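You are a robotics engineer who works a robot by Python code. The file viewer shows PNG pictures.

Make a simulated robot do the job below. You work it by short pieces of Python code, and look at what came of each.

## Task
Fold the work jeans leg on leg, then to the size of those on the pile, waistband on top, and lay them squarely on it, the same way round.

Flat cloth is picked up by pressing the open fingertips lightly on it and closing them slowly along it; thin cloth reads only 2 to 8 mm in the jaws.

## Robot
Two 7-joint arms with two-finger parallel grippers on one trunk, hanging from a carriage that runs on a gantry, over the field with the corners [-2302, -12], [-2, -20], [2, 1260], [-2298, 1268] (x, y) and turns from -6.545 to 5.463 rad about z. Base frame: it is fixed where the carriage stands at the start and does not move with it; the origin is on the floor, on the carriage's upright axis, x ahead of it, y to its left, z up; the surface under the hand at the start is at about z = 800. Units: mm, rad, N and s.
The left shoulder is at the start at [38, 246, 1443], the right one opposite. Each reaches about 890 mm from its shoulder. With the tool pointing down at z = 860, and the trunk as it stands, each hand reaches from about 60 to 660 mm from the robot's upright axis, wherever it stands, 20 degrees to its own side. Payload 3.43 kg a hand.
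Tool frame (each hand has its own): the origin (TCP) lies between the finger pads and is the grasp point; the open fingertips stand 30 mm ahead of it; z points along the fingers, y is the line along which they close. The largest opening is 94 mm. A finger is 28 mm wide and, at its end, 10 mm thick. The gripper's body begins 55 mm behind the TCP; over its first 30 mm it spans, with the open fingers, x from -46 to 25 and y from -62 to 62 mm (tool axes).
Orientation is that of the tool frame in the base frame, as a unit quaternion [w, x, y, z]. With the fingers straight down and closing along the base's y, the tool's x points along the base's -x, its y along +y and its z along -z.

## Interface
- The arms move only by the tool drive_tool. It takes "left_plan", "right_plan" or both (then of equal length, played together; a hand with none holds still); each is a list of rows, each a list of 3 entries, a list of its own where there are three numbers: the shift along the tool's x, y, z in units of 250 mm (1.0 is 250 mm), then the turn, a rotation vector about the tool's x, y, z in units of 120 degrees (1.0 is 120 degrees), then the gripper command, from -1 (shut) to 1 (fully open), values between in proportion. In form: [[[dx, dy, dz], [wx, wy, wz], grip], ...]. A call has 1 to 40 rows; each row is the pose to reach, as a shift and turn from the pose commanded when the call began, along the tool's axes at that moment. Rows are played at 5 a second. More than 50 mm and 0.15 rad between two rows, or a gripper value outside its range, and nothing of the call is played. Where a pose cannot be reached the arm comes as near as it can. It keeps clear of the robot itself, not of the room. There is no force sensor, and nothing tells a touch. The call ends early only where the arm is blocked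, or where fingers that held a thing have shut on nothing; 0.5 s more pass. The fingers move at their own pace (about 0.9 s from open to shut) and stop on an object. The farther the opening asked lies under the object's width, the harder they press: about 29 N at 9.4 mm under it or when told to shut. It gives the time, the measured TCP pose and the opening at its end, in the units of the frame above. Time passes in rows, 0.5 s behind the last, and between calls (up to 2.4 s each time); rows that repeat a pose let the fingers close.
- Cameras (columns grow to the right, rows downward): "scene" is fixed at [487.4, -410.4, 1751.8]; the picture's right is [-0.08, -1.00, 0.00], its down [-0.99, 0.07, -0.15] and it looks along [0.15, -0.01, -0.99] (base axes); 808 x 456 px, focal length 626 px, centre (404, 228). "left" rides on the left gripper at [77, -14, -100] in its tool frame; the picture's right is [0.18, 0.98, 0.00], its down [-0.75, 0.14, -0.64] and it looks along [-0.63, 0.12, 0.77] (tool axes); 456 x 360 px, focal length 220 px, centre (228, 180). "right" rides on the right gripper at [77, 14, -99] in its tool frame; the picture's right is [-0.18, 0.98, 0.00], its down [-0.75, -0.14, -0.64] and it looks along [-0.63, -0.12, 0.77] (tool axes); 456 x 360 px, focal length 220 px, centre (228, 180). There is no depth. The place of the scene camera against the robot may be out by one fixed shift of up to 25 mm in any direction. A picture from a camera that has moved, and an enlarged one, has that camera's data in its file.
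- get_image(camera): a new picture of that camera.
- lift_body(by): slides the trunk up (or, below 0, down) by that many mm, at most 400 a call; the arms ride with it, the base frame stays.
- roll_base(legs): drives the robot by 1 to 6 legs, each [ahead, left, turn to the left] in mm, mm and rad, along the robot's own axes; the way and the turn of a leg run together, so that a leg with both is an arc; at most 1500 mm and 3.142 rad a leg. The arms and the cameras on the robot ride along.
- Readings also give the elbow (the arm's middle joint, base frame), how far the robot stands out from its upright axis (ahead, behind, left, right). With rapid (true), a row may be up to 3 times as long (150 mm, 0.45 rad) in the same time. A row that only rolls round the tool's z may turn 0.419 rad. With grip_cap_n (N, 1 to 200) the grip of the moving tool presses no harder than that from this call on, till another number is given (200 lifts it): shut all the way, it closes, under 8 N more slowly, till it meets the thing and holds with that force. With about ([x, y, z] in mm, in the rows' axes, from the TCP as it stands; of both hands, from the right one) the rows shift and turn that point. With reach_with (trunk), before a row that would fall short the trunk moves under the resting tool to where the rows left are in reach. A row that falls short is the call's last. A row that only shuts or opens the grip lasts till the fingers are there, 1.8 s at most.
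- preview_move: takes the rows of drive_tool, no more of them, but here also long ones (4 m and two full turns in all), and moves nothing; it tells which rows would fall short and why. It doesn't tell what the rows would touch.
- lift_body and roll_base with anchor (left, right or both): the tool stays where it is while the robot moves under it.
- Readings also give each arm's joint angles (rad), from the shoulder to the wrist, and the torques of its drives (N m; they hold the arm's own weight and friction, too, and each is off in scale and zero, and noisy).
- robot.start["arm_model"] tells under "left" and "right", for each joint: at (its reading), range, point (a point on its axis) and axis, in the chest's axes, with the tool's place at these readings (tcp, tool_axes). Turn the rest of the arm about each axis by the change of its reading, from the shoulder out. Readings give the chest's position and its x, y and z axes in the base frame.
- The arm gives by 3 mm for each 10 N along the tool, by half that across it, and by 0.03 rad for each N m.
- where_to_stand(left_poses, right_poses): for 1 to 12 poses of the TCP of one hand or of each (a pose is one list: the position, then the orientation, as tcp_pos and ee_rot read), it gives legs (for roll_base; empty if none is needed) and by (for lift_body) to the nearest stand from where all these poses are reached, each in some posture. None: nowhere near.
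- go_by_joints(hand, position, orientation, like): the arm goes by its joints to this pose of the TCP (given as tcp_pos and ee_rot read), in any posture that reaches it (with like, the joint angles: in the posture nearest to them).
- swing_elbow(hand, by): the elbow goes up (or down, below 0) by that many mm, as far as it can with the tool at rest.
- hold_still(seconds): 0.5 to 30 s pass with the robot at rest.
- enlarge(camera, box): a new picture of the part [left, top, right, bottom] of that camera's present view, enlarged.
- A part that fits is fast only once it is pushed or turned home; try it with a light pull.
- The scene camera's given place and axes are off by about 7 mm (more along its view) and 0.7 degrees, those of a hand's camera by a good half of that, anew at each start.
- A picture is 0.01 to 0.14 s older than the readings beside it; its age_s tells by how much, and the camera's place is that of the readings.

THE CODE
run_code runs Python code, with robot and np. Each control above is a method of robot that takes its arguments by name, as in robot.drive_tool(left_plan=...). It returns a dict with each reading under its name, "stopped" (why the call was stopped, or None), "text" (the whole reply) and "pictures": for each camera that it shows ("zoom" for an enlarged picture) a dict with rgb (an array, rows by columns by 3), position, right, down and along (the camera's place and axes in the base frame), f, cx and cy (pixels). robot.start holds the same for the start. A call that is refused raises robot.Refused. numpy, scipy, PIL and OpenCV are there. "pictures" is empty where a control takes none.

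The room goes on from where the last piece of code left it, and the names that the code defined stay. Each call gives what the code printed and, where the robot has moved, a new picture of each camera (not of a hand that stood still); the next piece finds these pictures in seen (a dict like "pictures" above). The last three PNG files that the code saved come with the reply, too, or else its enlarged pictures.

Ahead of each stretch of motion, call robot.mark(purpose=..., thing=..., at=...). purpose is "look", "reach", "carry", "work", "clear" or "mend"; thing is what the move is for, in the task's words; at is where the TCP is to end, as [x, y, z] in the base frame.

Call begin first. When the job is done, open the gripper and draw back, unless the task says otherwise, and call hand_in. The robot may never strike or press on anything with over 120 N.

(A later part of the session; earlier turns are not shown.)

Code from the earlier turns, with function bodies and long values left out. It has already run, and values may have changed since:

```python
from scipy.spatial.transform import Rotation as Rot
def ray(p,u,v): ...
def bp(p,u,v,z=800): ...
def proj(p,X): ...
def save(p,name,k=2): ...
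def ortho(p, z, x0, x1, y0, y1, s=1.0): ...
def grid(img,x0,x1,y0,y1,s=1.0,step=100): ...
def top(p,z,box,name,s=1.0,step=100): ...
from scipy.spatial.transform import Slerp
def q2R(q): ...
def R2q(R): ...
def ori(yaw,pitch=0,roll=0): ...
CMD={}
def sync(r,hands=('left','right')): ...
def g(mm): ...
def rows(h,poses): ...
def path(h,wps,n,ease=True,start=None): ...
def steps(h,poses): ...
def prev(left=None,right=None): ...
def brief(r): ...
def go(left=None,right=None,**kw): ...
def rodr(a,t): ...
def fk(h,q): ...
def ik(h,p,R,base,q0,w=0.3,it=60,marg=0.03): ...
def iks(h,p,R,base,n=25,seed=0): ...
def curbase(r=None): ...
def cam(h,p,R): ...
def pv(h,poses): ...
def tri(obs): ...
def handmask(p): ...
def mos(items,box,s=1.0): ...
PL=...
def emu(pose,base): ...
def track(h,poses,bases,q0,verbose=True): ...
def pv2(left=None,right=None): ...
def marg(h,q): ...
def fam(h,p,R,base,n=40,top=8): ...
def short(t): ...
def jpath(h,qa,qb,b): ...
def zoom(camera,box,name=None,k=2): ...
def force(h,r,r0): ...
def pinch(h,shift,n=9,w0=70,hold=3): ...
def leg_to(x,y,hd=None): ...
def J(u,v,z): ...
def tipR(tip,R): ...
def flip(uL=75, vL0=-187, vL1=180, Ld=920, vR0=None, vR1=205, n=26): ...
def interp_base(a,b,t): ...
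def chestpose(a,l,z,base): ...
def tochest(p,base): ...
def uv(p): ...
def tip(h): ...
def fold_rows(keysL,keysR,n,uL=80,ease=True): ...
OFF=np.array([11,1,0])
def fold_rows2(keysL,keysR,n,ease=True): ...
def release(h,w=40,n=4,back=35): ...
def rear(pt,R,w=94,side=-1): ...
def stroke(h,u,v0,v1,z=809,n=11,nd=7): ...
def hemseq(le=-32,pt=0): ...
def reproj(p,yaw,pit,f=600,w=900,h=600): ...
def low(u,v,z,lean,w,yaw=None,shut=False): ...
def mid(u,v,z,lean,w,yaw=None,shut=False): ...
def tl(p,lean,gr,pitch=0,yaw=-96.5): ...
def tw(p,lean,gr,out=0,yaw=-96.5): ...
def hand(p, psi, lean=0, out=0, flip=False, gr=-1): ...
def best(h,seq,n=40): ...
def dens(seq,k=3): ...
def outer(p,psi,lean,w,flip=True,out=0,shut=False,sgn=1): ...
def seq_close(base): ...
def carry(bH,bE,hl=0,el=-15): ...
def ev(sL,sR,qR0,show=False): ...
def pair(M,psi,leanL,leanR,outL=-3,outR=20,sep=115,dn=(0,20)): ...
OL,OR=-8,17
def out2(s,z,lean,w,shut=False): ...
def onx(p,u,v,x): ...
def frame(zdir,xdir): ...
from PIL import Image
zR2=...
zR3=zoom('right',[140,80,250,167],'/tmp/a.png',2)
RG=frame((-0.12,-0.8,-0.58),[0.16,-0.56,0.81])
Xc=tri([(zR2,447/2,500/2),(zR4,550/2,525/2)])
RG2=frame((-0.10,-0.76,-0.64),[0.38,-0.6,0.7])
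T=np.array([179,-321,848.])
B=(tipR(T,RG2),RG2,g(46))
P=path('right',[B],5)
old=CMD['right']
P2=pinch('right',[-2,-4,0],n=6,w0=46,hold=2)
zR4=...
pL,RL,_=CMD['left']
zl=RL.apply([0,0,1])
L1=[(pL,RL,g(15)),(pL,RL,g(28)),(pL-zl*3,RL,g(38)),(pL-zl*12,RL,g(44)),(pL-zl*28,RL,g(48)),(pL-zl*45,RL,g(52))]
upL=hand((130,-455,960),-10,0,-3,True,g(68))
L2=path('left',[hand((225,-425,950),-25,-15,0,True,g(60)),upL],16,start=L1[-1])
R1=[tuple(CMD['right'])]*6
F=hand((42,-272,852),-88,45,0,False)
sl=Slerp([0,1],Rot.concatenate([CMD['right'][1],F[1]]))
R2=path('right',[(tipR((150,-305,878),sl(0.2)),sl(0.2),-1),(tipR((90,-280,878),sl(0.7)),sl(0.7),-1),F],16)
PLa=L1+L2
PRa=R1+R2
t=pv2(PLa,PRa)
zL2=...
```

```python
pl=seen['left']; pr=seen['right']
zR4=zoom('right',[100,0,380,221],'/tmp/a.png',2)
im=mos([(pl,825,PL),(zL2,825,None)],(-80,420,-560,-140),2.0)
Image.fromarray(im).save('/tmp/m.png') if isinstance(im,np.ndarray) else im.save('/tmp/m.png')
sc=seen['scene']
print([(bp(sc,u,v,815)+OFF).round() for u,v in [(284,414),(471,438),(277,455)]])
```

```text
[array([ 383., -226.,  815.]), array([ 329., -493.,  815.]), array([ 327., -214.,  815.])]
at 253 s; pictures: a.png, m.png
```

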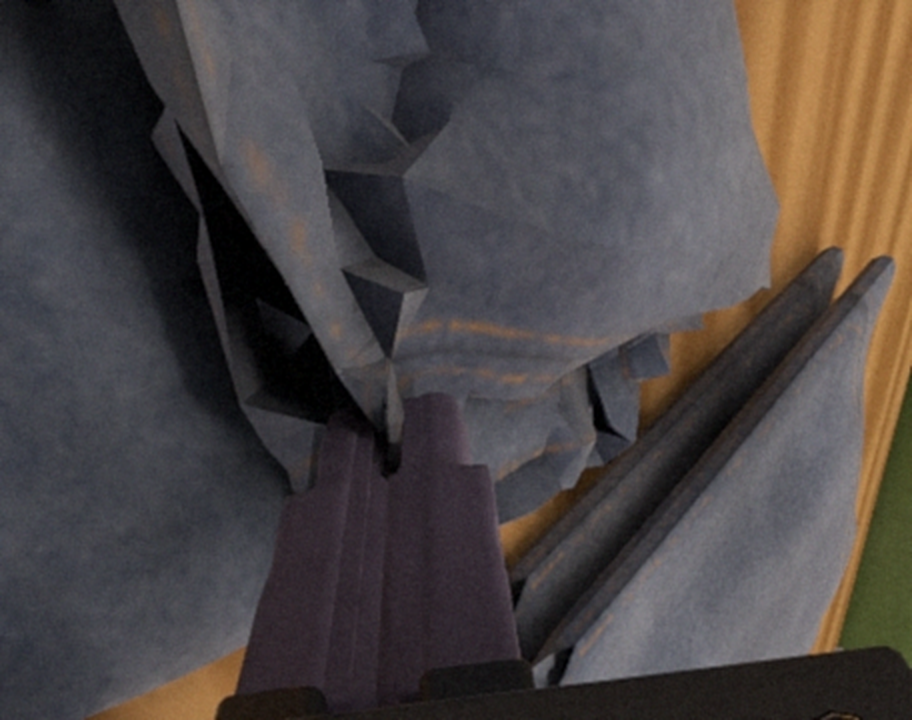

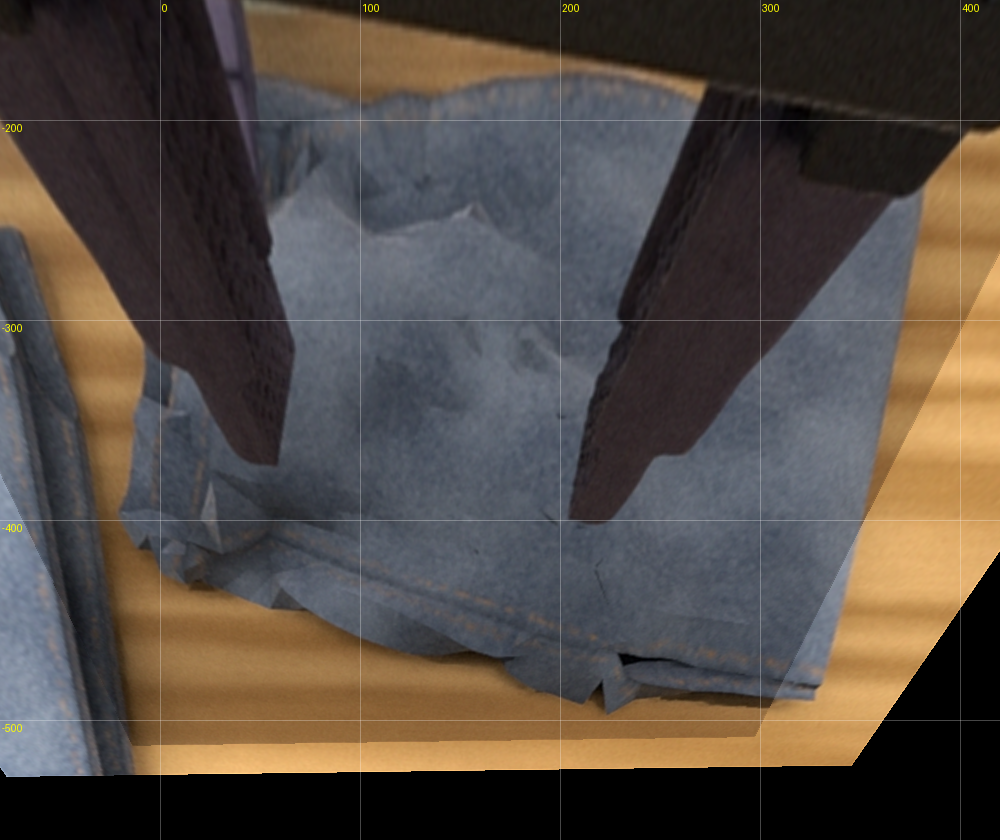

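```python
F=hand((34,-245,843),-88,48,0,False)
upL=hand((25,-420,935),-10,0,-3,True,g(90))
PRa=path('right',[F],7); PLa=path('left',[upL],7)
t=pv2(PLa,PRa); print(steps('left',PLa),steps('right',PRa),short(t))
if short(t)=='OK':
    robot.mark(purpose='work',thing='work jeans (waist end, lay the upper corner)',at=[float(v) for v in F[0]])
    r=go(PLa,PRa)
    pl=seen['left']; 
    zL2=zoom('left',[100,30,360,235],'/tmp/b.png',2)
    zR4=zoom('right',[100,0,380,221],'/tmp/a.png',2)
```

```text
(np.float64(20.6), 0.0) (np.float64(5.6), 0.009) OK
t 255.7 stopped None base [1.9, 85.0, -1.609] chest [-0.9, 81.8, 1361.6]
left [25.4, -423.4, 967.5] cmd [  24.7 -421.5  965. ] dang 0.002 w 88.4 elbow [253.0, -306.0, 1344.0] 
   q [1.557, 0.147, -1.983, 1.335, -1.19, 0.127, -0.506] 
   tq [19.65, 1.16, 8.24, -1.53, -0.19, 0.21, -0.09]
right [33.4, -222.4, 861.8] cmd [  33.2 -222.7  863.1] dang 0.006 w 3.6 elbow [-266.0, -200.0, 1132.0] 
   q [0.871, 0.11, -2.018, 1.773, -0.681, -1.625, -2.065] 
   tq [12.79, -4.03, 6.33, 6.54, 0.39, -0.71, 0.0]
EXTRA ["left joints allow a turn about the tool's z of: [2.793, -3.665]", "right joints allow a turn about the tool's z of: [6.283, -1.396]"]
at 256 s; pictures: scene, right, left, b.png, a.png
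```

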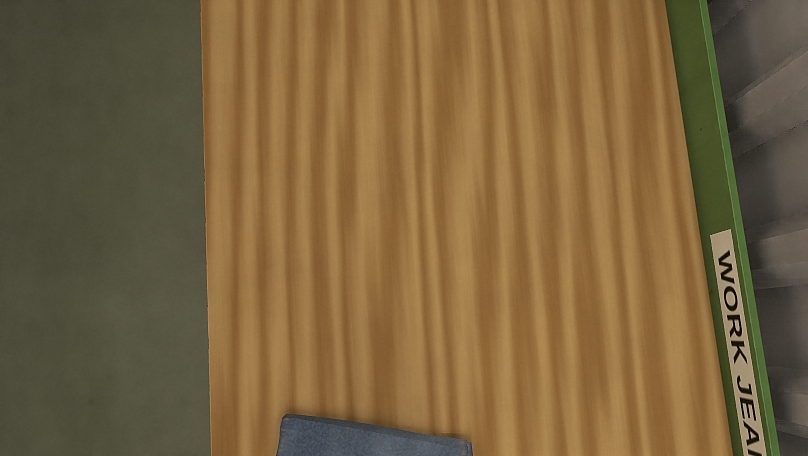

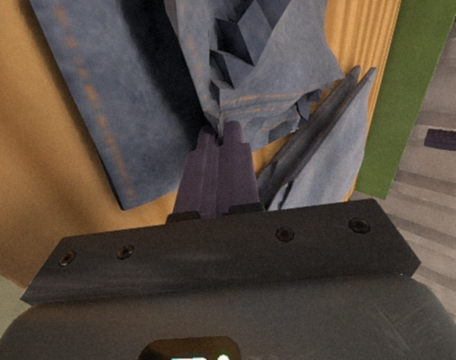

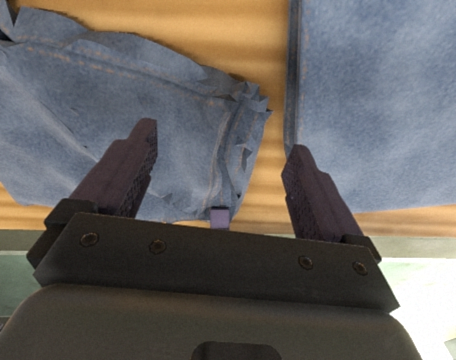

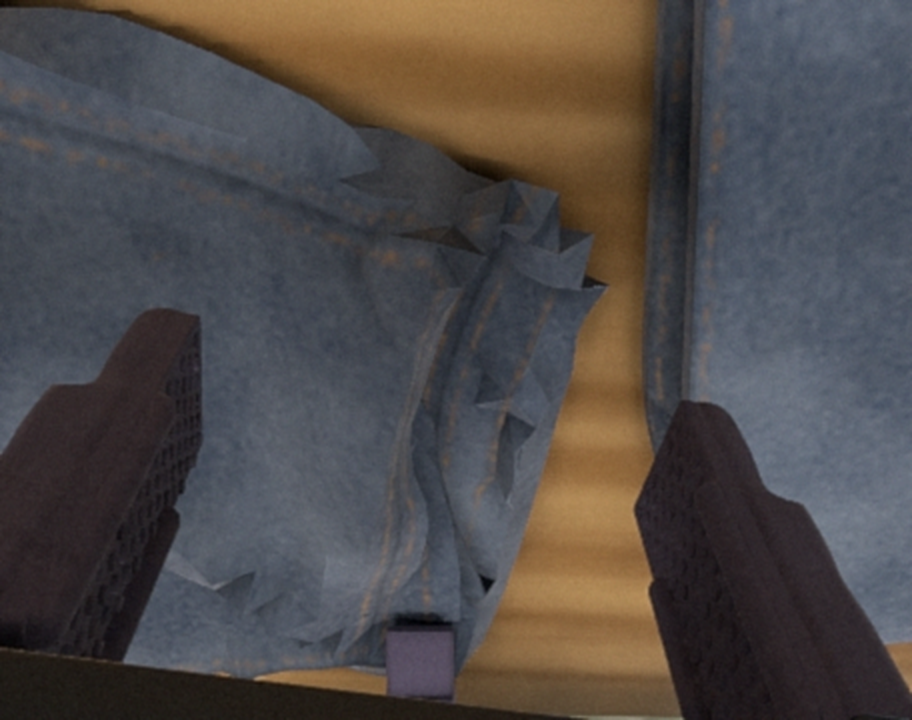

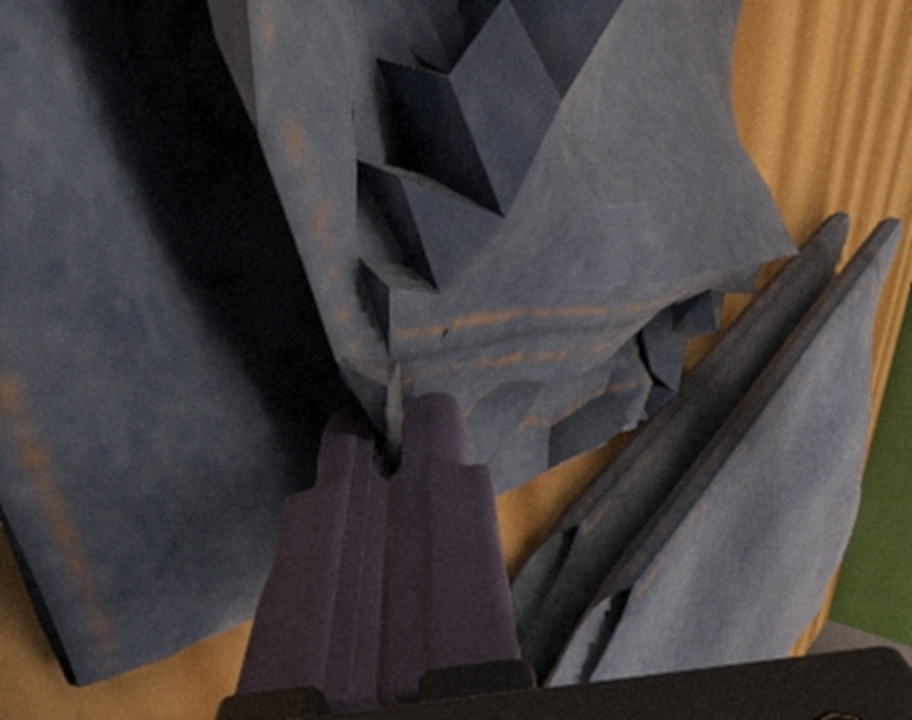

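```python
im=mos([(pl,825,PL),(zL2,825,None)],(-100,250,-500,-150),2.6)
Image.fromarray(im).save('/tmp/m.png') if isinstance(im,np.ndarray) else im.save('/tmp/m.png')
zL3=zoom('left',[185,70,285,149],'/tmp/b.png',2)
zL4=zoom('left',[185,135,285,214],'/tmp/a.png',2)
```

```text
at 256 s; pictures: m.png, b.png, a.png
```

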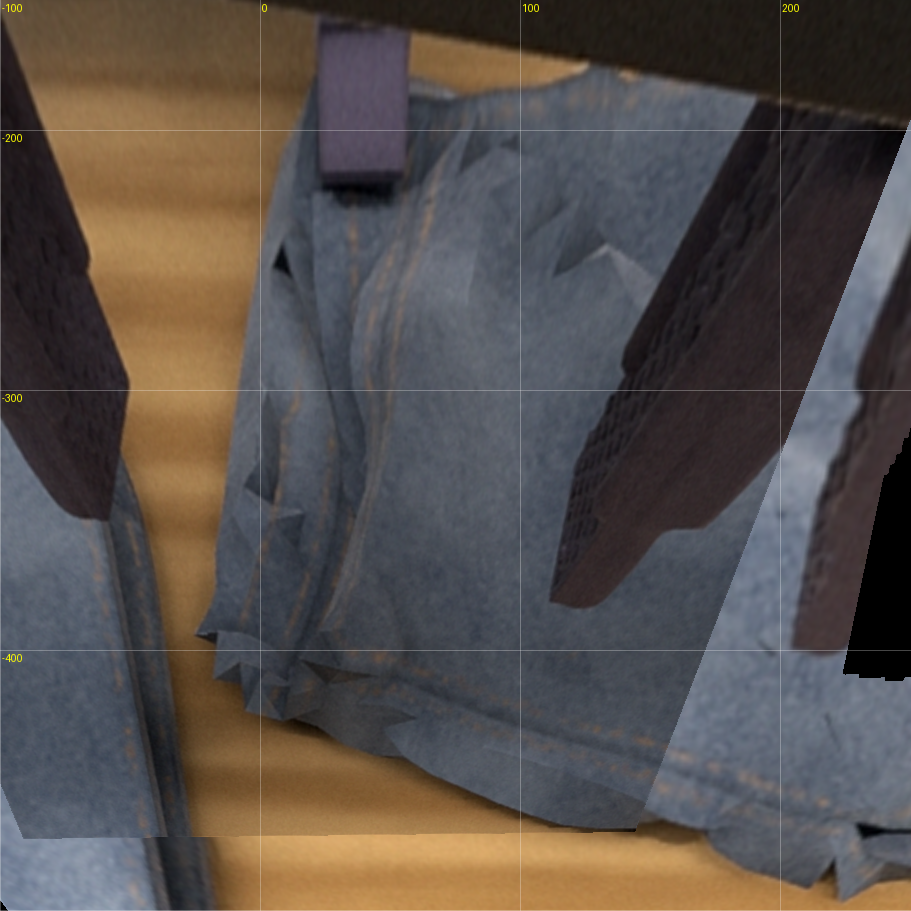

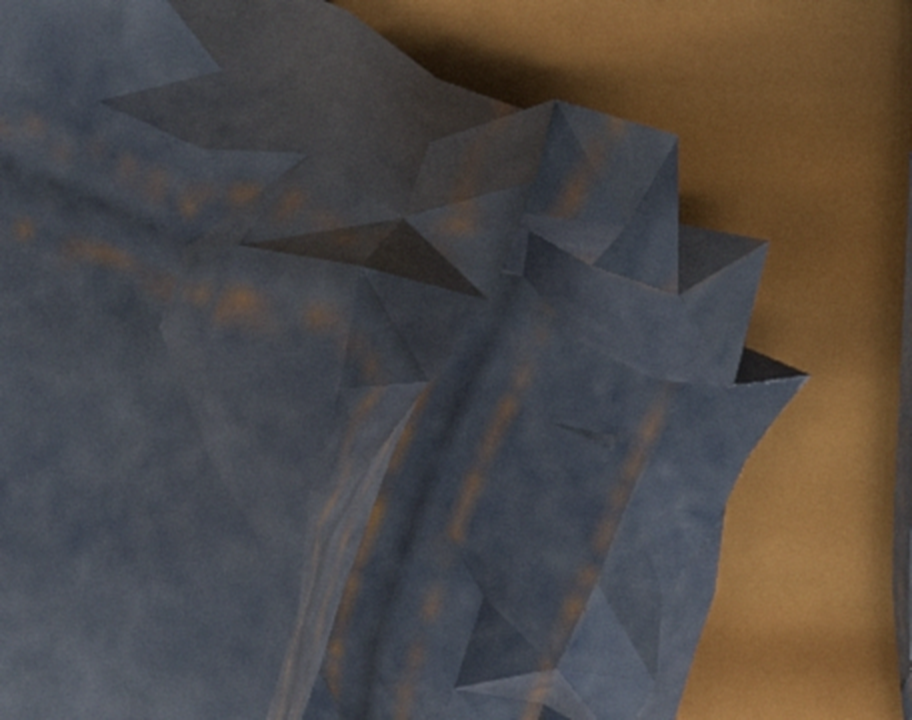

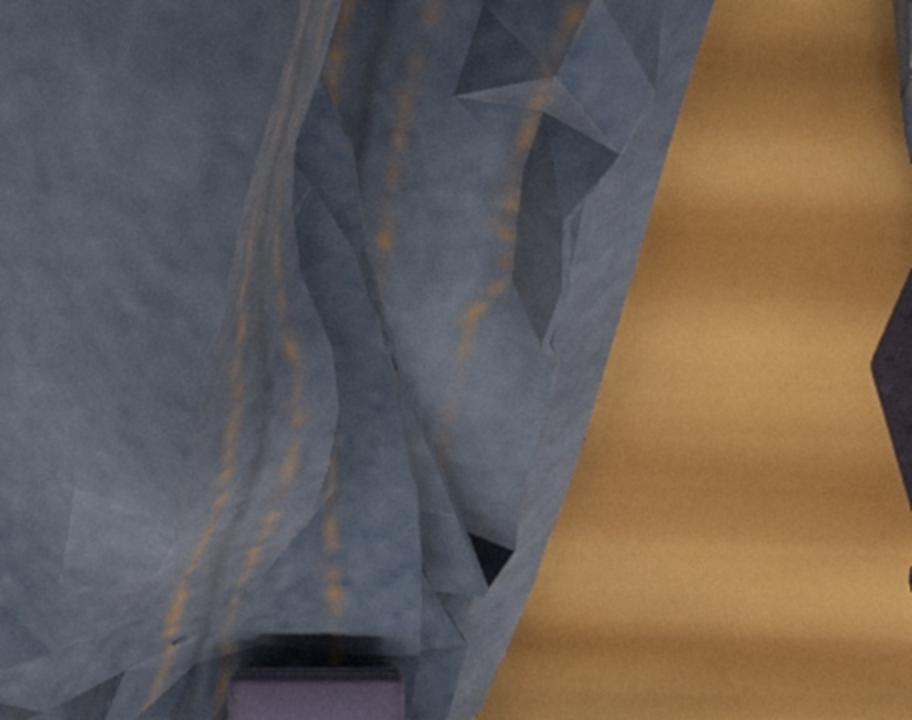

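```python
ps=-14
A=outer((4,-408,845),ps,0,84,True,0,False,-1); B=outer((4,-408,802),ps,0,84,True,0,False,-1)
d=np.array([-0.2,-0.98,0])
PLa=path('left',[A,B],8); PLa+=[(B[0]+d*32*i/5,B[1],B[2]) for i in range(1,6)]
F=hand((30,-247,846),-88,48,12,False)
PRa=[tuple(CMD['right'])]*7+path('right',[F],6)
t=pv2(PLa,PRa); print(steps('left',PLa),steps('right',PRa),short(t))
if short(t)=='OK':
    robot.mark(purpose='work',thing='work jeans (smooth the waistband)',at=[float(v) for v in PLa[-1][0]])
    r=go(PLa,PRa)
    zL2=zoom('left',[150,30,410,235],'/tmp/b.png',2)
    zR4=zoom('right',[170,40,350,182],'/tmp/a.png',2)
```

```text
(np.float64(21.2), 0.02) (np.float64(0.7), 0.043) OK
t 258.9 stopped None base [1.9, 85.0, -1.609] chest [-1.0, 81.8, 1359.8]
left [38.8, -451.8, 835.0] cmd [  38.4 -449.5  832. ] dang 0.006 w 84.4 elbow [217.0, -291.1, 1259.0] 
   q [1.319, 0.035, -2.121, 0.956, -0.965, 0.096, -0.759] 
   tq [20.66, -0.6, 6.27, -3.03, -0.06, -0.11, -0.02]
right [33.9, -224.3, 864.7] cmd [  33.4 -224.6  865.6] dang 0.007 w 3.6 elbow [-264.0, -169.0, 1101.0] 
   q [0.731, 0.112, -1.869, 1.714, -0.656, -1.768, -2.384] 
   tq [11.78, -4.19, 5.82, 7.67, 0.43, -0.64, -0.04]
EXTRA ["left joints allow a turn about the tool's z of: [2.618, -6.283]", "right joints allow a turn about the tool's z of: [6.283, -1.047]"]
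at 259 s; pictures: scene, right, left, b.png, a.png
```

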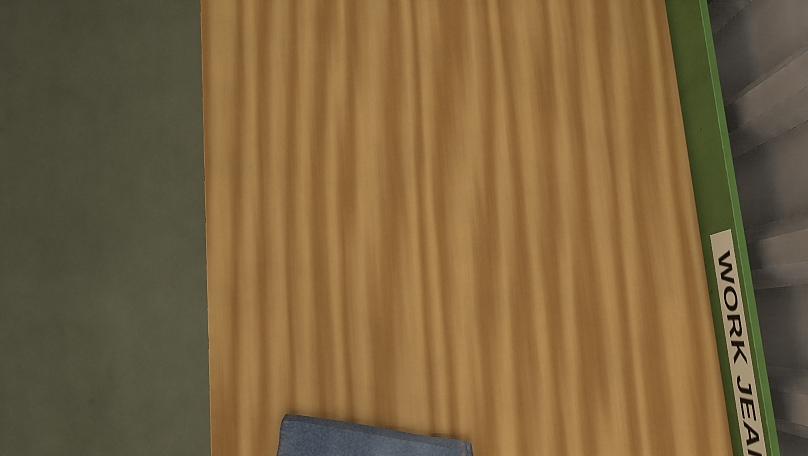

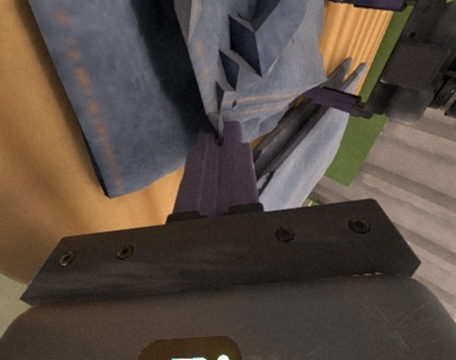

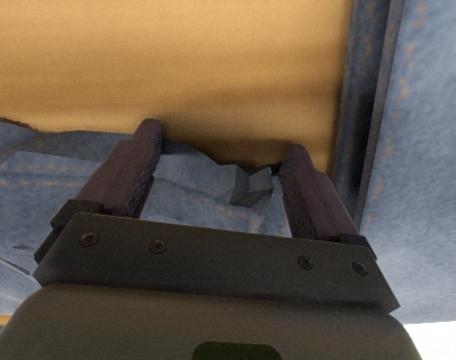

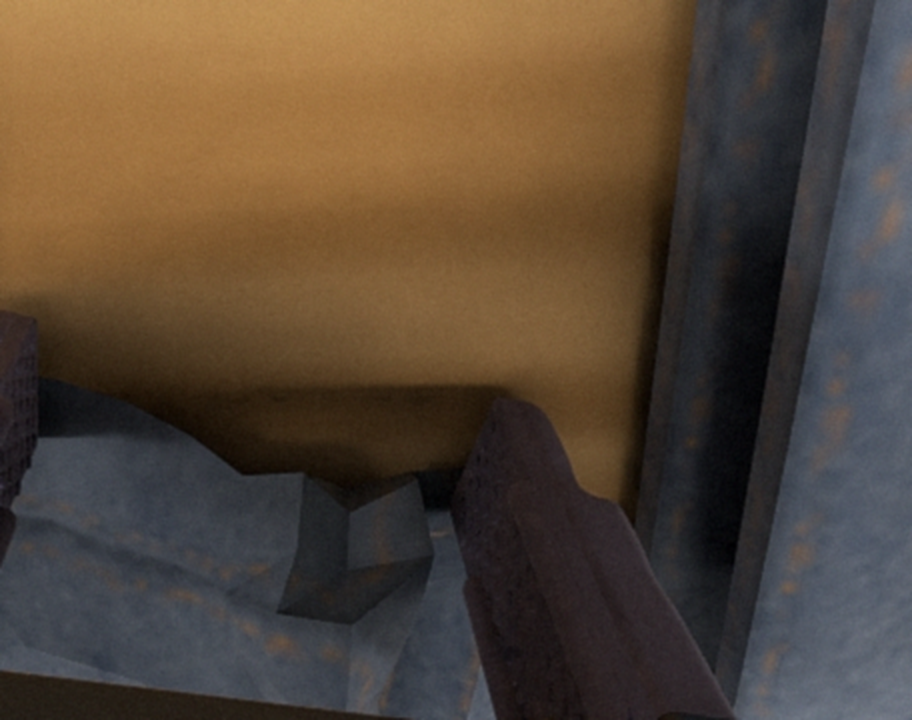

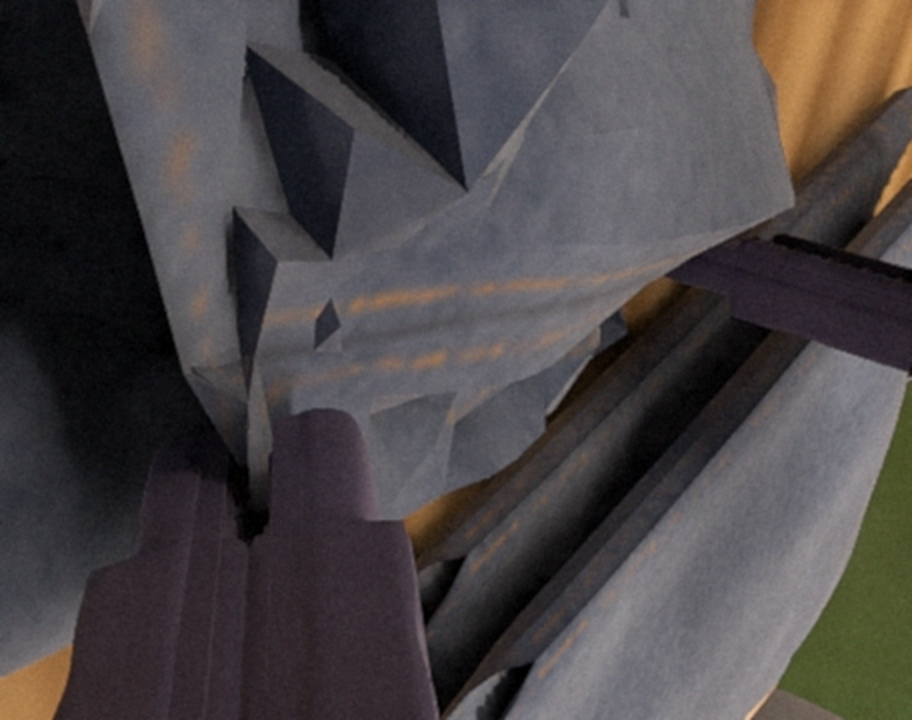

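```python
for ps,ln in [(-100,-12),(-95,-15)]:
    A=hand((2,-418,862),ps,ln,0,True,g(46))
    PLa=path('left',[hand((32,-445,850),-30,-2,0,True,g(75)),A],15)
    c=cam('left',A[0],A[1])
    print(steps('left',PLa),short(pv2(PLa+[hand((2,-418,806),ps,ln,0,True,g(46))])),c['position'].round(),[proj(c,X).round().tolist() for X in [(30,-330,835),(20,-240,845),(0,-415,815)]])
```

```text
(np.float64(16.5), 0.129) OK [ -81. -445.  986.] [[315.0, 146.0], [412.0, 132.0], [220.0, 112.0]]
(np.float64(15.7), 0.122) OK [ -79. -458.  984.] [[306.0, 150.0], [393.0, 142.0], [217.0, 112.0]]
at 259 s; pictures: scene
```

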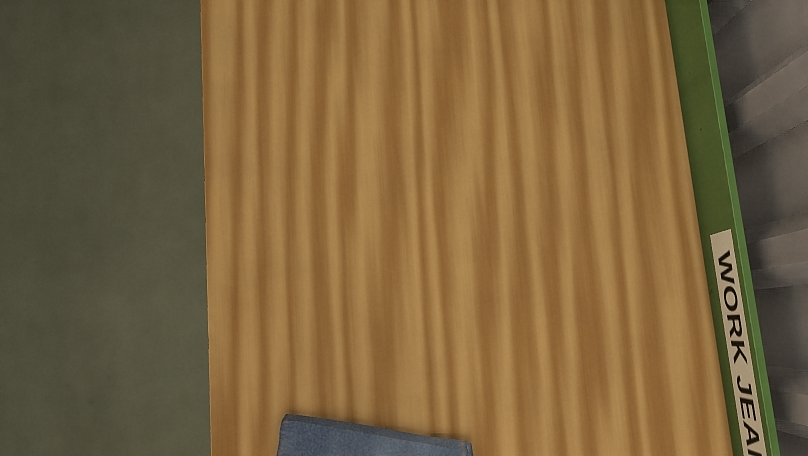

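```python
A=hand((4,-422,862),-100,-12,0,True,g(50))
PLa=path('left',[hand((36,-445,850),-28,-2,0,True,g(72)),A],15)
t=pv2(PLa); print(steps('left',PLa),short(t))
if short(t)=='OK':
    robot.mark(purpose='mend',thing='work jeans (centre of the waistband)',at=[float(v) for v in A[0]])
    r=go(PLa)
    pl=seen['left']
    zL2=zoom('left',[180,30,440,235],'/tmp/b.png',2)
    zL3=zoom('left',[190,70,320,173],'/tmp/a.png',2)
```

```text
(np.float64(18.5), 0.129) OK
t 262.4 stopped None base [2.0, 85.0, -1.609] chest [-0.9, 81.8, 1360.8]
left [3.7, -430.5, 894.3] cmd [   2.9 -428.1  891.3] dang 0.007 w 51.1 elbow [166.0, -293.0, 1302.9] 
   q [1.457, -0.126, -2.265, 0.899, -1.059, 0.482, -2.159] 
   tq [19.55, -0.62, 5.32, -3.78, -0.4, 0.44, -0.08]
right [33.7, -224.3, 864.9] cmd [  33.4 -224.6  865.6] dang 0.007 w 3.6 elbow [-264.0, -170.0, 1102.0] 
   q [0.733, 0.112, -1.871, 1.712, -0.654, -1.766, -2.382] 
   tq [11.15, -4.72, 6.26, 7.2, 0.39, -0.85, -0.07]
EXTRA ["left joints allow a turn about the tool's z of: [1.047, -5.585]"]
at 262 s; pictures: scene, left, b.png, a.png
```

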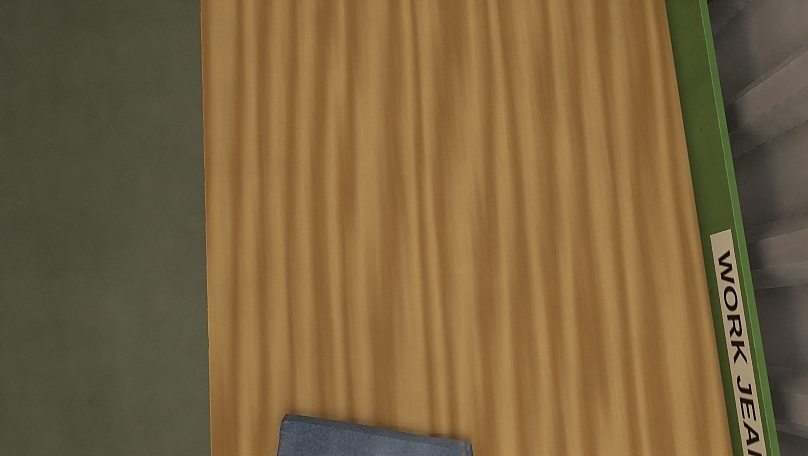

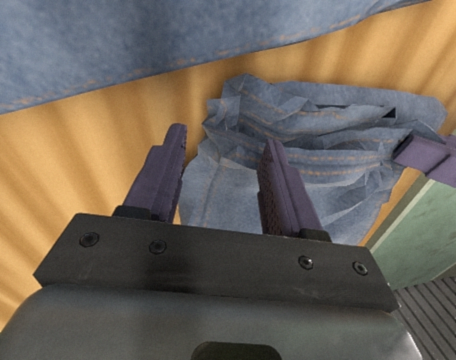

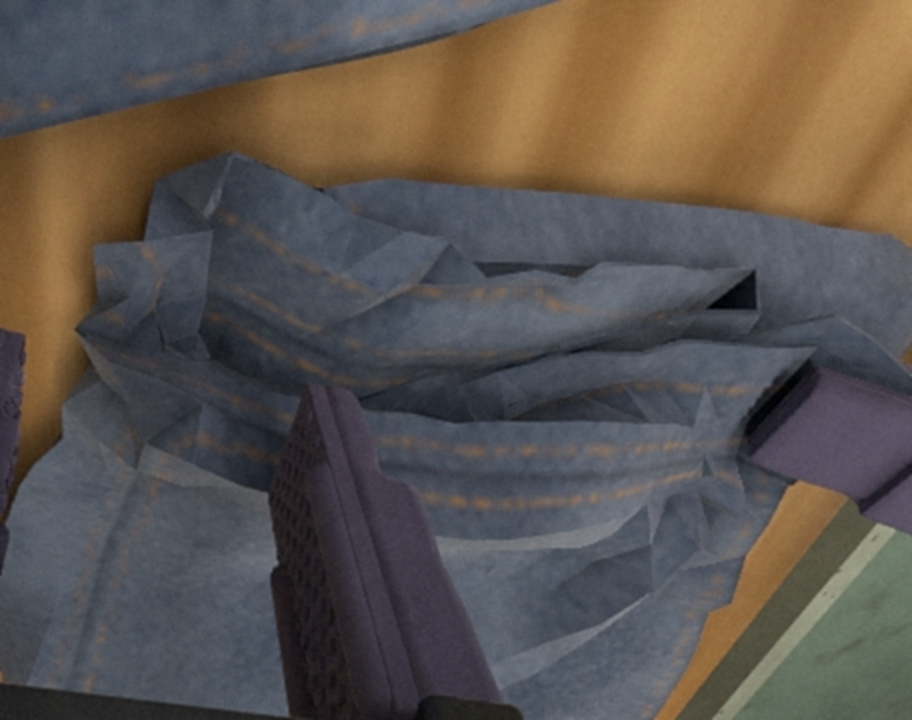

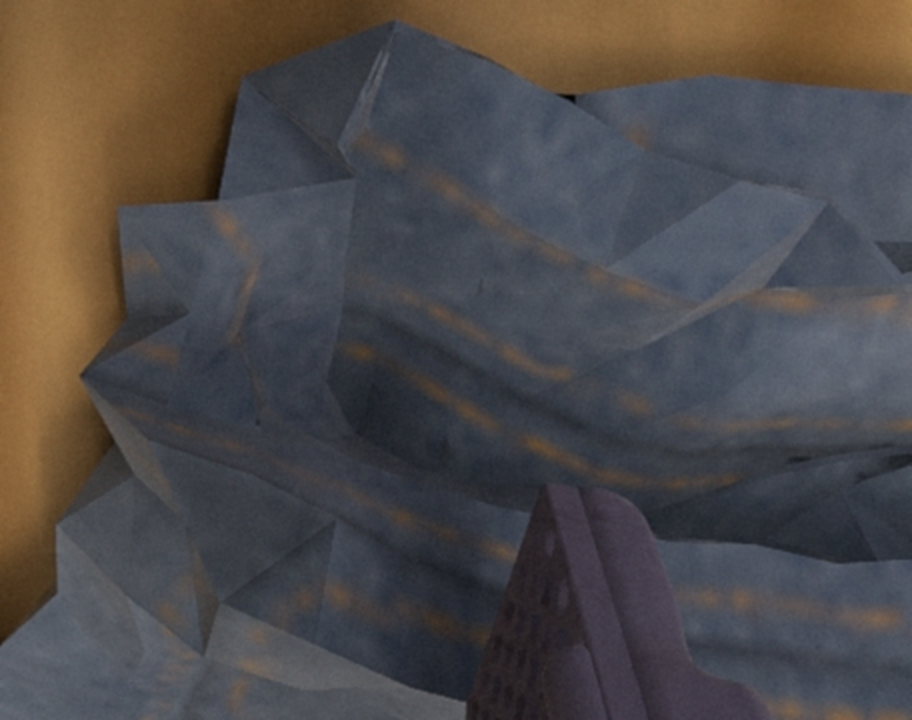

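```python
for nm,(u,v) in dict(a=(120,205),b=(355,180),c=(330,380),d=(80,375),e=(245,78),f=(395,20),seam=(205,650),g=(60,525),knee=(640,135),knee2=(715,75)).items():
    print(nm,[bp(zL3,u/2,v/2,z).round().tolist() for z in (805,820,835,850)])
for nm,(u,v) in dict(k1=(390,180),k2=(700,205),k3=(890,235),farc=(755,270),farc2=(755,325),oth=(835,318)).items():
    print(nm,[bp(zL2,u/2,v/2,z).round().tolist() for z in (805,820,835)])
```

```text
a [[-4.0, -431.0, 805.0], [-10.0, -432.0, 820.0], [-16.0, -434.0, 835.0], [-22.0, -436.0, 850.0]]
b [[-6.0, -401.0, 805.0], [-11.0, -405.0, 820.0], [-17.0, -409.0, 835.0], [-23.0, -413.0, 850.0]]
c [[21.0, -403.0, 805.0], [13.0, -407.0, 820.0], [5.0, -411.0, 835.0], [-3.0, -415.0, 850.0]]
d [[18.0, -437.0, 805.0], [10.0, -438.0, 820.0], [2.0, -439.0, 835.0], [-5.0, -441.0, 850.0]]
e [[-18.0, -415.0, 805.0], [-23.0, -418.0, 820.0], [-28.0, -421.0, 835.0], [-33.0, -424.0, 850.0]]
f [[-24.0, -397.0, 805.0], [-28.0, -402.0, 820.0], [-33.0, -406.0, 835.0], [-37.0, -411.0, 850.0]]
seam [[65.0, -421.0, 805.0], [53.0, -423.0, 820.0], [42.0, -426.0, 835.0], [30.0, -428.0, 850.0]]
g [[40.0, -441.0, 805.0], [31.0, -442.0, 820.0], [21.0, -443.0, 835.0], [12.0, -444.0, 850.0]]
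knee [[-9.0, -364.0, 805.0], [-15.0, -371.0, 820.0], [-20.0, -378.0, 835.0], [-26.0, -385.0, 850.0]]
knee2 [[-16.0, -356.0, 805.0], [-21.0, -363.0, 820.0], [-26.0, -371.0, 835.0], [-31.0, -379.0, 850.0]]
k1 [[-15.0, -356.0, 805.0], [-20.0, -364.0, 820.0], [-26.0, -372.0, 835.0]]
k2 [[-4.0, -262.0, 805.0], [-10.0, -277.0, 820.0], [-16.0, -292.0, 835.0]]
k3 [[9.0, -188.0, 805.0], [2.0, -209.0, 820.0], [-5.0, -231.0, 835.0]]
farc [[17.0, -231.0, 805.0], [9.0, -249.0, 820.0], [1.0, -267.0, 835.0]]
farc2 [[36.0, -219.0, 805.0], [27.0, -238.0, 820.0], [17.0, -257.0, 835.0]]
oth [[36.0, -189.0, 805.0], [27.0, -210.0, 820.0], [17.0, -231.0, 835.0]]
at 262 s; pictures: none, as the robot has not moved
```

```python
ps,ln=-84,-14
B=outer((3,-441,801),ps,ln,46,True,0,False,1)
P1=path('left',[outer((3,-441,835),ps,ln,47,True,0,False,1),B],6)
tb=B[0]+B[1].apply([0,0,30]); print(tb.round(1))
P2=[hand(tb+np.array([0,-1,0])*i/6,ps,ln,0,True,g(46*(1-i/6))) for i in range(1,7)]; P2+=[P2[-1]]*2
C=hand((2,-422,840),ps,-32,0,True)
P3=path('left',[C],5,start=P2[-1])
t=pv2(P1+P2+P3); print(steps('left',P1+P2+P3),short(t))
if short(t)=='OK':
    robot.mark(purpose='mend',thing='work jeans (centre of the waistband)',at=[float(v) for v in C[0]])
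    r=go(P1+P2+P3)
    pl=seen['left']
    zL2=zoom('left',[180,30,440,235],'/tmp/b.png',2)
    zR4=zoom('right',[170,40,350,182],'/tmp/a.png',2)
```

```text
[ 7.000e-01 -4.188e+02  8.066e+02]
(np.float64(17.8), 0.082) left : row 17, 18, 19 (row 17: joint 3 at its end
at 262 s; pictures: scene
```

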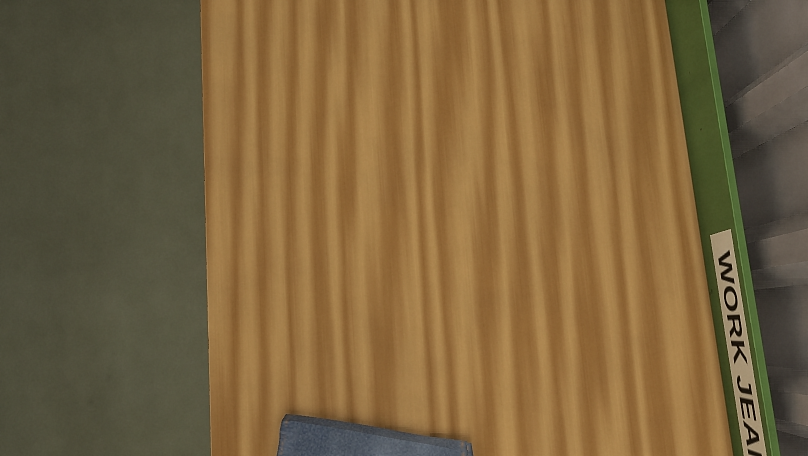

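```python
C=hand((0,-424,838),ps,-14,15,True)
P3=path('left',[C],5,start=P2[-1])
t=pv2(P1+P2+P3); print(steps('left',P1+P2+P3),short(t))
if short(t)=='OK':
    robot.mark(purpose='mend',thing='work jeans (centre of the waistband)',at=[float(v) for v in C[0]])
    r=go(P1+P2+P3)
    pl=seen['left']
    zL2=zoom('left',[180,30,440,235],'/tmp/b.png',2)
    zR4=zoom('right',[170,40,350,182],'/tmp/a.png',2)
```

```text
(np.float64(17.8), 0.082) OK
t 267.4 stopped None base [1.9, 85.0, -1.609] chest [-0.9, 81.9, 1360.4]
left [8.7, -432.7, 869.3] cmd [   8.3 -430.4  866.1] dang 0.005 w 4.3 elbow [244.0, -294.0, 1268.0] 
   q [1.337, 0.119, -2.04, 0.984, -0.908, 0.407, -2.065] 
   tq [20.46, -1.0, 7.53, -2.38, 0.56, 0.41, -0.17]
right [33.4, -224.4, 864.9] cmd [  33.4 -224.6  865.6] dang 0.007 w 3.6 elbow [-265.0, -169.0, 1101.0] 
   q [0.733, 0.112, -1.869, 1.712, -0.656, -1.768, -2.382] 
   tq [10.86, -5.45, 5.45, 7.3, 0.37, -0.6, -0.02]
EXTRA ["left joints allow a turn about the tool's z of: [1.396, -5.76]"]
at 267 s; pictures: scene, left, b.png, a.png
```

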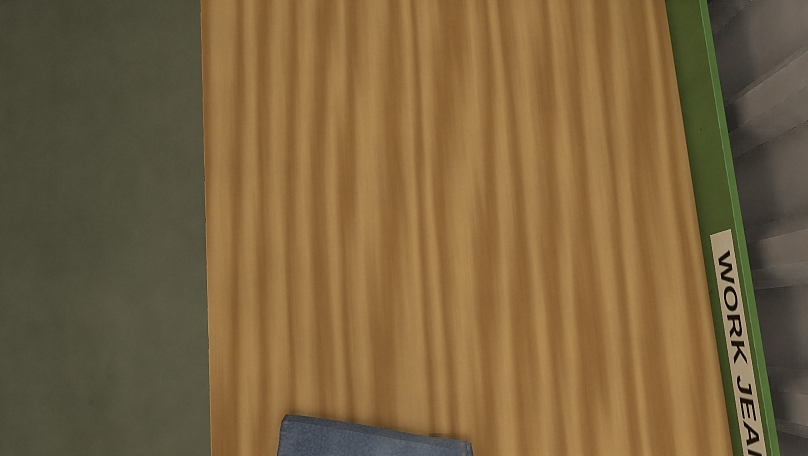

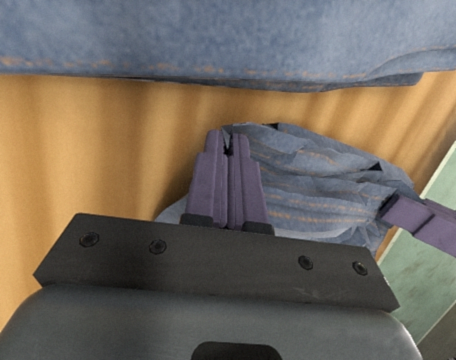

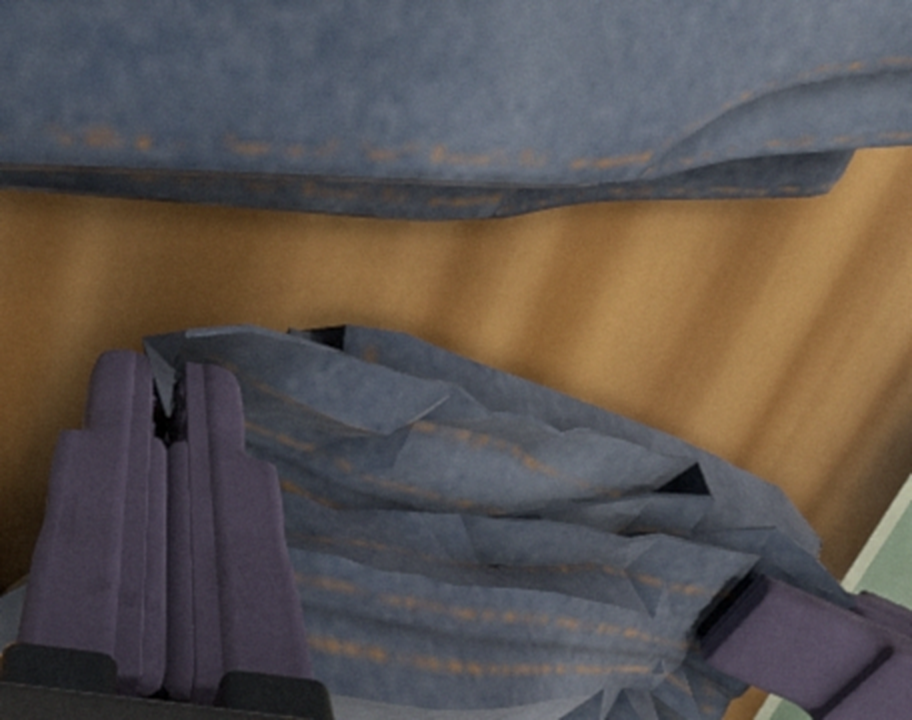

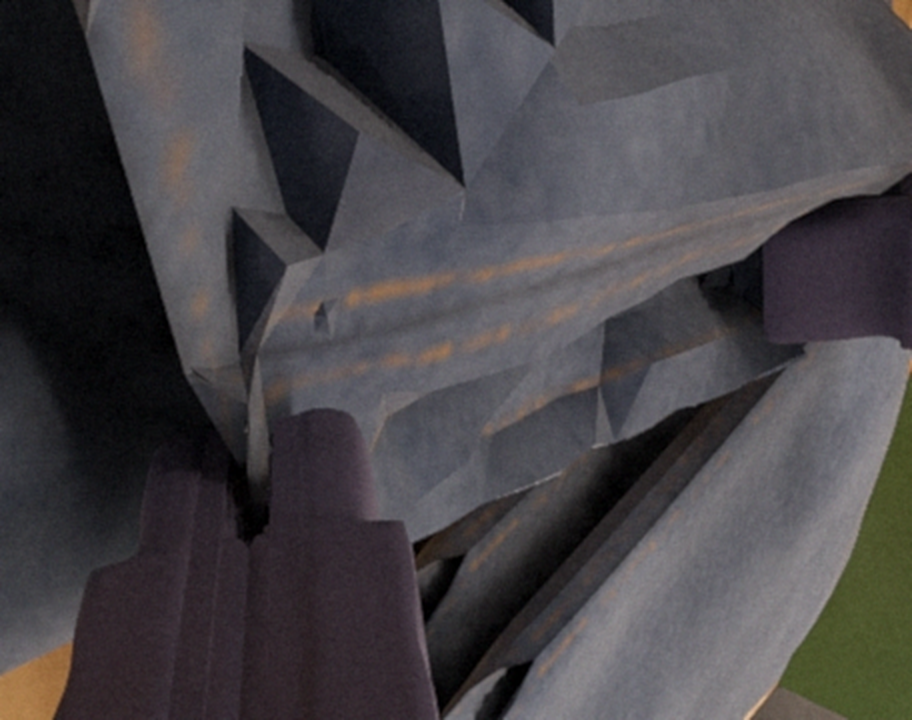

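```python
print(OL,OR)
PSI=-9
def grasp_pose(p,out,lean,w): return outer(p,PSI,lean,w,True,out,False,-1)
# release
l1=hand((-4,-426,816),ps,-12,10,True)
LA=path('left',[l1],3)+[(l1[0],l1[1],g(w)) for w in (14,26,36)]+[(l1[0]+[0,-2,14],l1[1],g(40)),(l1[0]+[2,-4,36],l1[1],g(46))]
r1=hand((26,-246,836),-88,50,6,False)
RA=path('right',[r1],3); old=CMD['right']; CMD['right']=list(r1); RA+=release('right',w=28,n=3,back=36)[:3]; CMD['right']=old
RA+=[(RA[-1][0]+[0,14,3],RA[-1][1],g(30)),(RA[-1][0]+[0,30,16],RA[-1][1],g(34))]
for oL,oR in [(-8,20),(-12,18),(-15,15)]:
    preL=grasp_pose((-19,-357,885),oL,6,88); preR=grasp_pose((-12,-253,885),oR,6,88)
    LB=path('left',[preL],16,start=LA[-1]); RB=path('right',[hand((30,-228,895),-120,30,10,False,g(60)),preR],16,start=RA[-1])
    dL=grasp_pose((-21,-357,803),oL,6,88); dR=grasp_pose((-12,-253,806),oR,6,88)
    print(oL,oR,steps('left',LA+LB),steps('right',RA+RB),short(pv2(LA+LB+[dL],RA+RB+[dR])))
```

```text
-8 17
-8 20 (np.float64(22.2), 0.109) (np.float64(20.6), 0.165) right : row 14, 15 (row 14: joint 6 at its end 
-12 18 (np.float64(22.2), 0.11) (np.float64(20.6), 0.165) right : row 14, 15 (row 14: joint 6 at its end 
-15 15 (np.float64(22.2), 0.11) (np.float64(20.6), 0.165) right : row 14, 15 (row 14: joint 6 at its end
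at 267 s; pictures: scene
```

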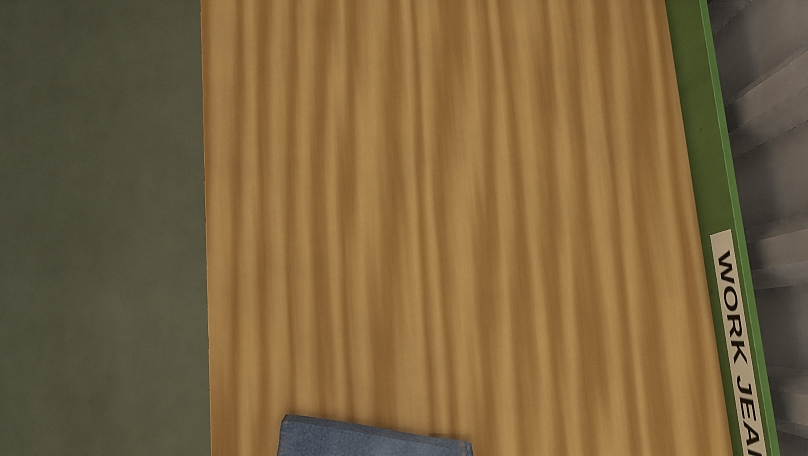

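```python
oL,oR=-12,18
preL=grasp_pose((-19,-357,885),oL,6,88); preR=grasp_pose((-12,-253,885),oR,6,88)
dL=grasp_pose((-21,-357,803),oL,6,88); dR=grasp_pose((-12,-253,806),oR,6,88)
LB=path('left',[preL],16,start=LA[-1])
sl=Slerp([0,1],Rot.concatenate([RA[-1][1],preR[1]]))
cands={'direct':[preR],'mid':[(tipR((28,-232,888),sl(0.35)),sl(0.35),g(55)),preR],
 'm2':[(tipR((28,-235,888),hand((0,0,0),-115,38,-15,False)[1]),hand((0,0,0),-115,38,-15,False)[1],g(55)),preR]}
for k,w in cands.items():
    RB=path('right',w,16,start=RA[-1])
    print(k,steps('right',RA+RB),short(pv2(LA+LB+[dL],RA+RB+[dR])), min((p+R.apply([0,s*(gr+1)*23.5,30]))[2] for p,R,gr in RB[3:] for s in (-1,1)).round())
```

```text
direct (np.float64(20.6), 0.15) OK 850.0
mid (np.float64(20.6), 0.15) OK 865.0
m2 (np.float64(20.6), 0.15) OK 865.0
at 267 s; pictures: scene
```

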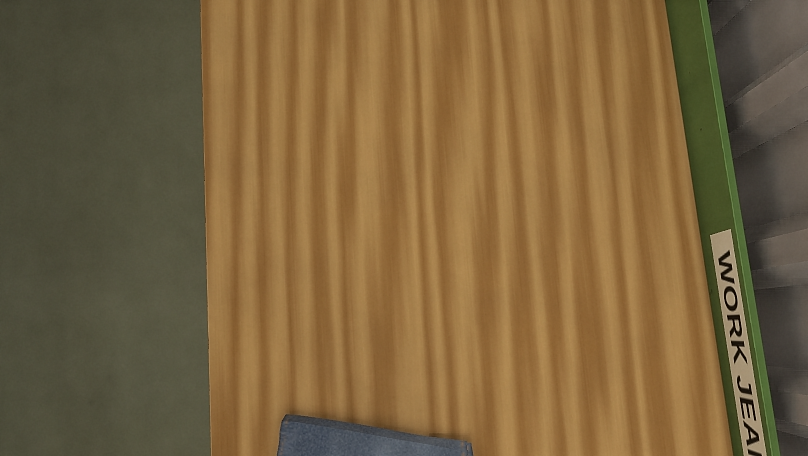

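```python
LB=path('left',[hand((5,-415,885),-65,-8,3,True,g(58)),preL],17,start=LA[-1]); RB=path('right',cands['mid'],17,start=RA[-1])
t=pv2(LA+LB,RA+RB); print(steps('left',LA+LB),steps('right',RA+RB),short(t))
if short(t)=='OK':
    robot.mark(purpose='reach',thing='work jeans (waist end, all layers)',at=[float(v) for v in preL[0]])
    r=go(LA+LB,RA+RB)
    pl=seen['left']; pr=seen['right']
    zL2=zoom('left',[120,20,380,225],'/tmp/b.png',2)
    zR4=zoom('right',[110,20,370,225],'/tmp/a.png',2)
```

```text
(np.float64(22.2), 0.104) (np.float64(20.6), 0.141) OK
t 277.6 stopped None base [1.9, 85.0, -1.609] chest [-1.1, 81.9, 1360.5]
left [20.0, -372.2, 920.9] cmd [  20.  -370.4  918.7] dang 0.009 w 87.8 elbow [211.0, -302.0, 1313.0] 
   q [1.473, 0.023, -2.047, 1.246, -1.264, 0.197, -0.464] 
   tq [18.65, 0.1, 7.77, -1.64, -0.38, 0.29, -0.03]
right [29.3, -248.5, 916.5] cmd [  29.8 -248.8  917.7] dang 0.003 w 87.7 elbow [-296.0, -21.0, 1031.0] 
   q [0.173, 0.213, -1.075, 1.95, 0.002, -1.634, -1.937] 
   tq [8.64, -4.77, 2.64, 9.98, 0.41, 0.27, 0.03]
EXTRA ["left joints allow a turn about the tool's z of: [2.793, -3.491]", "right joints allow a turn about the tool's z of: [5.76, -1.92]"]
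at 278 s; pictures: scene, right, left, b.png, a.png
```

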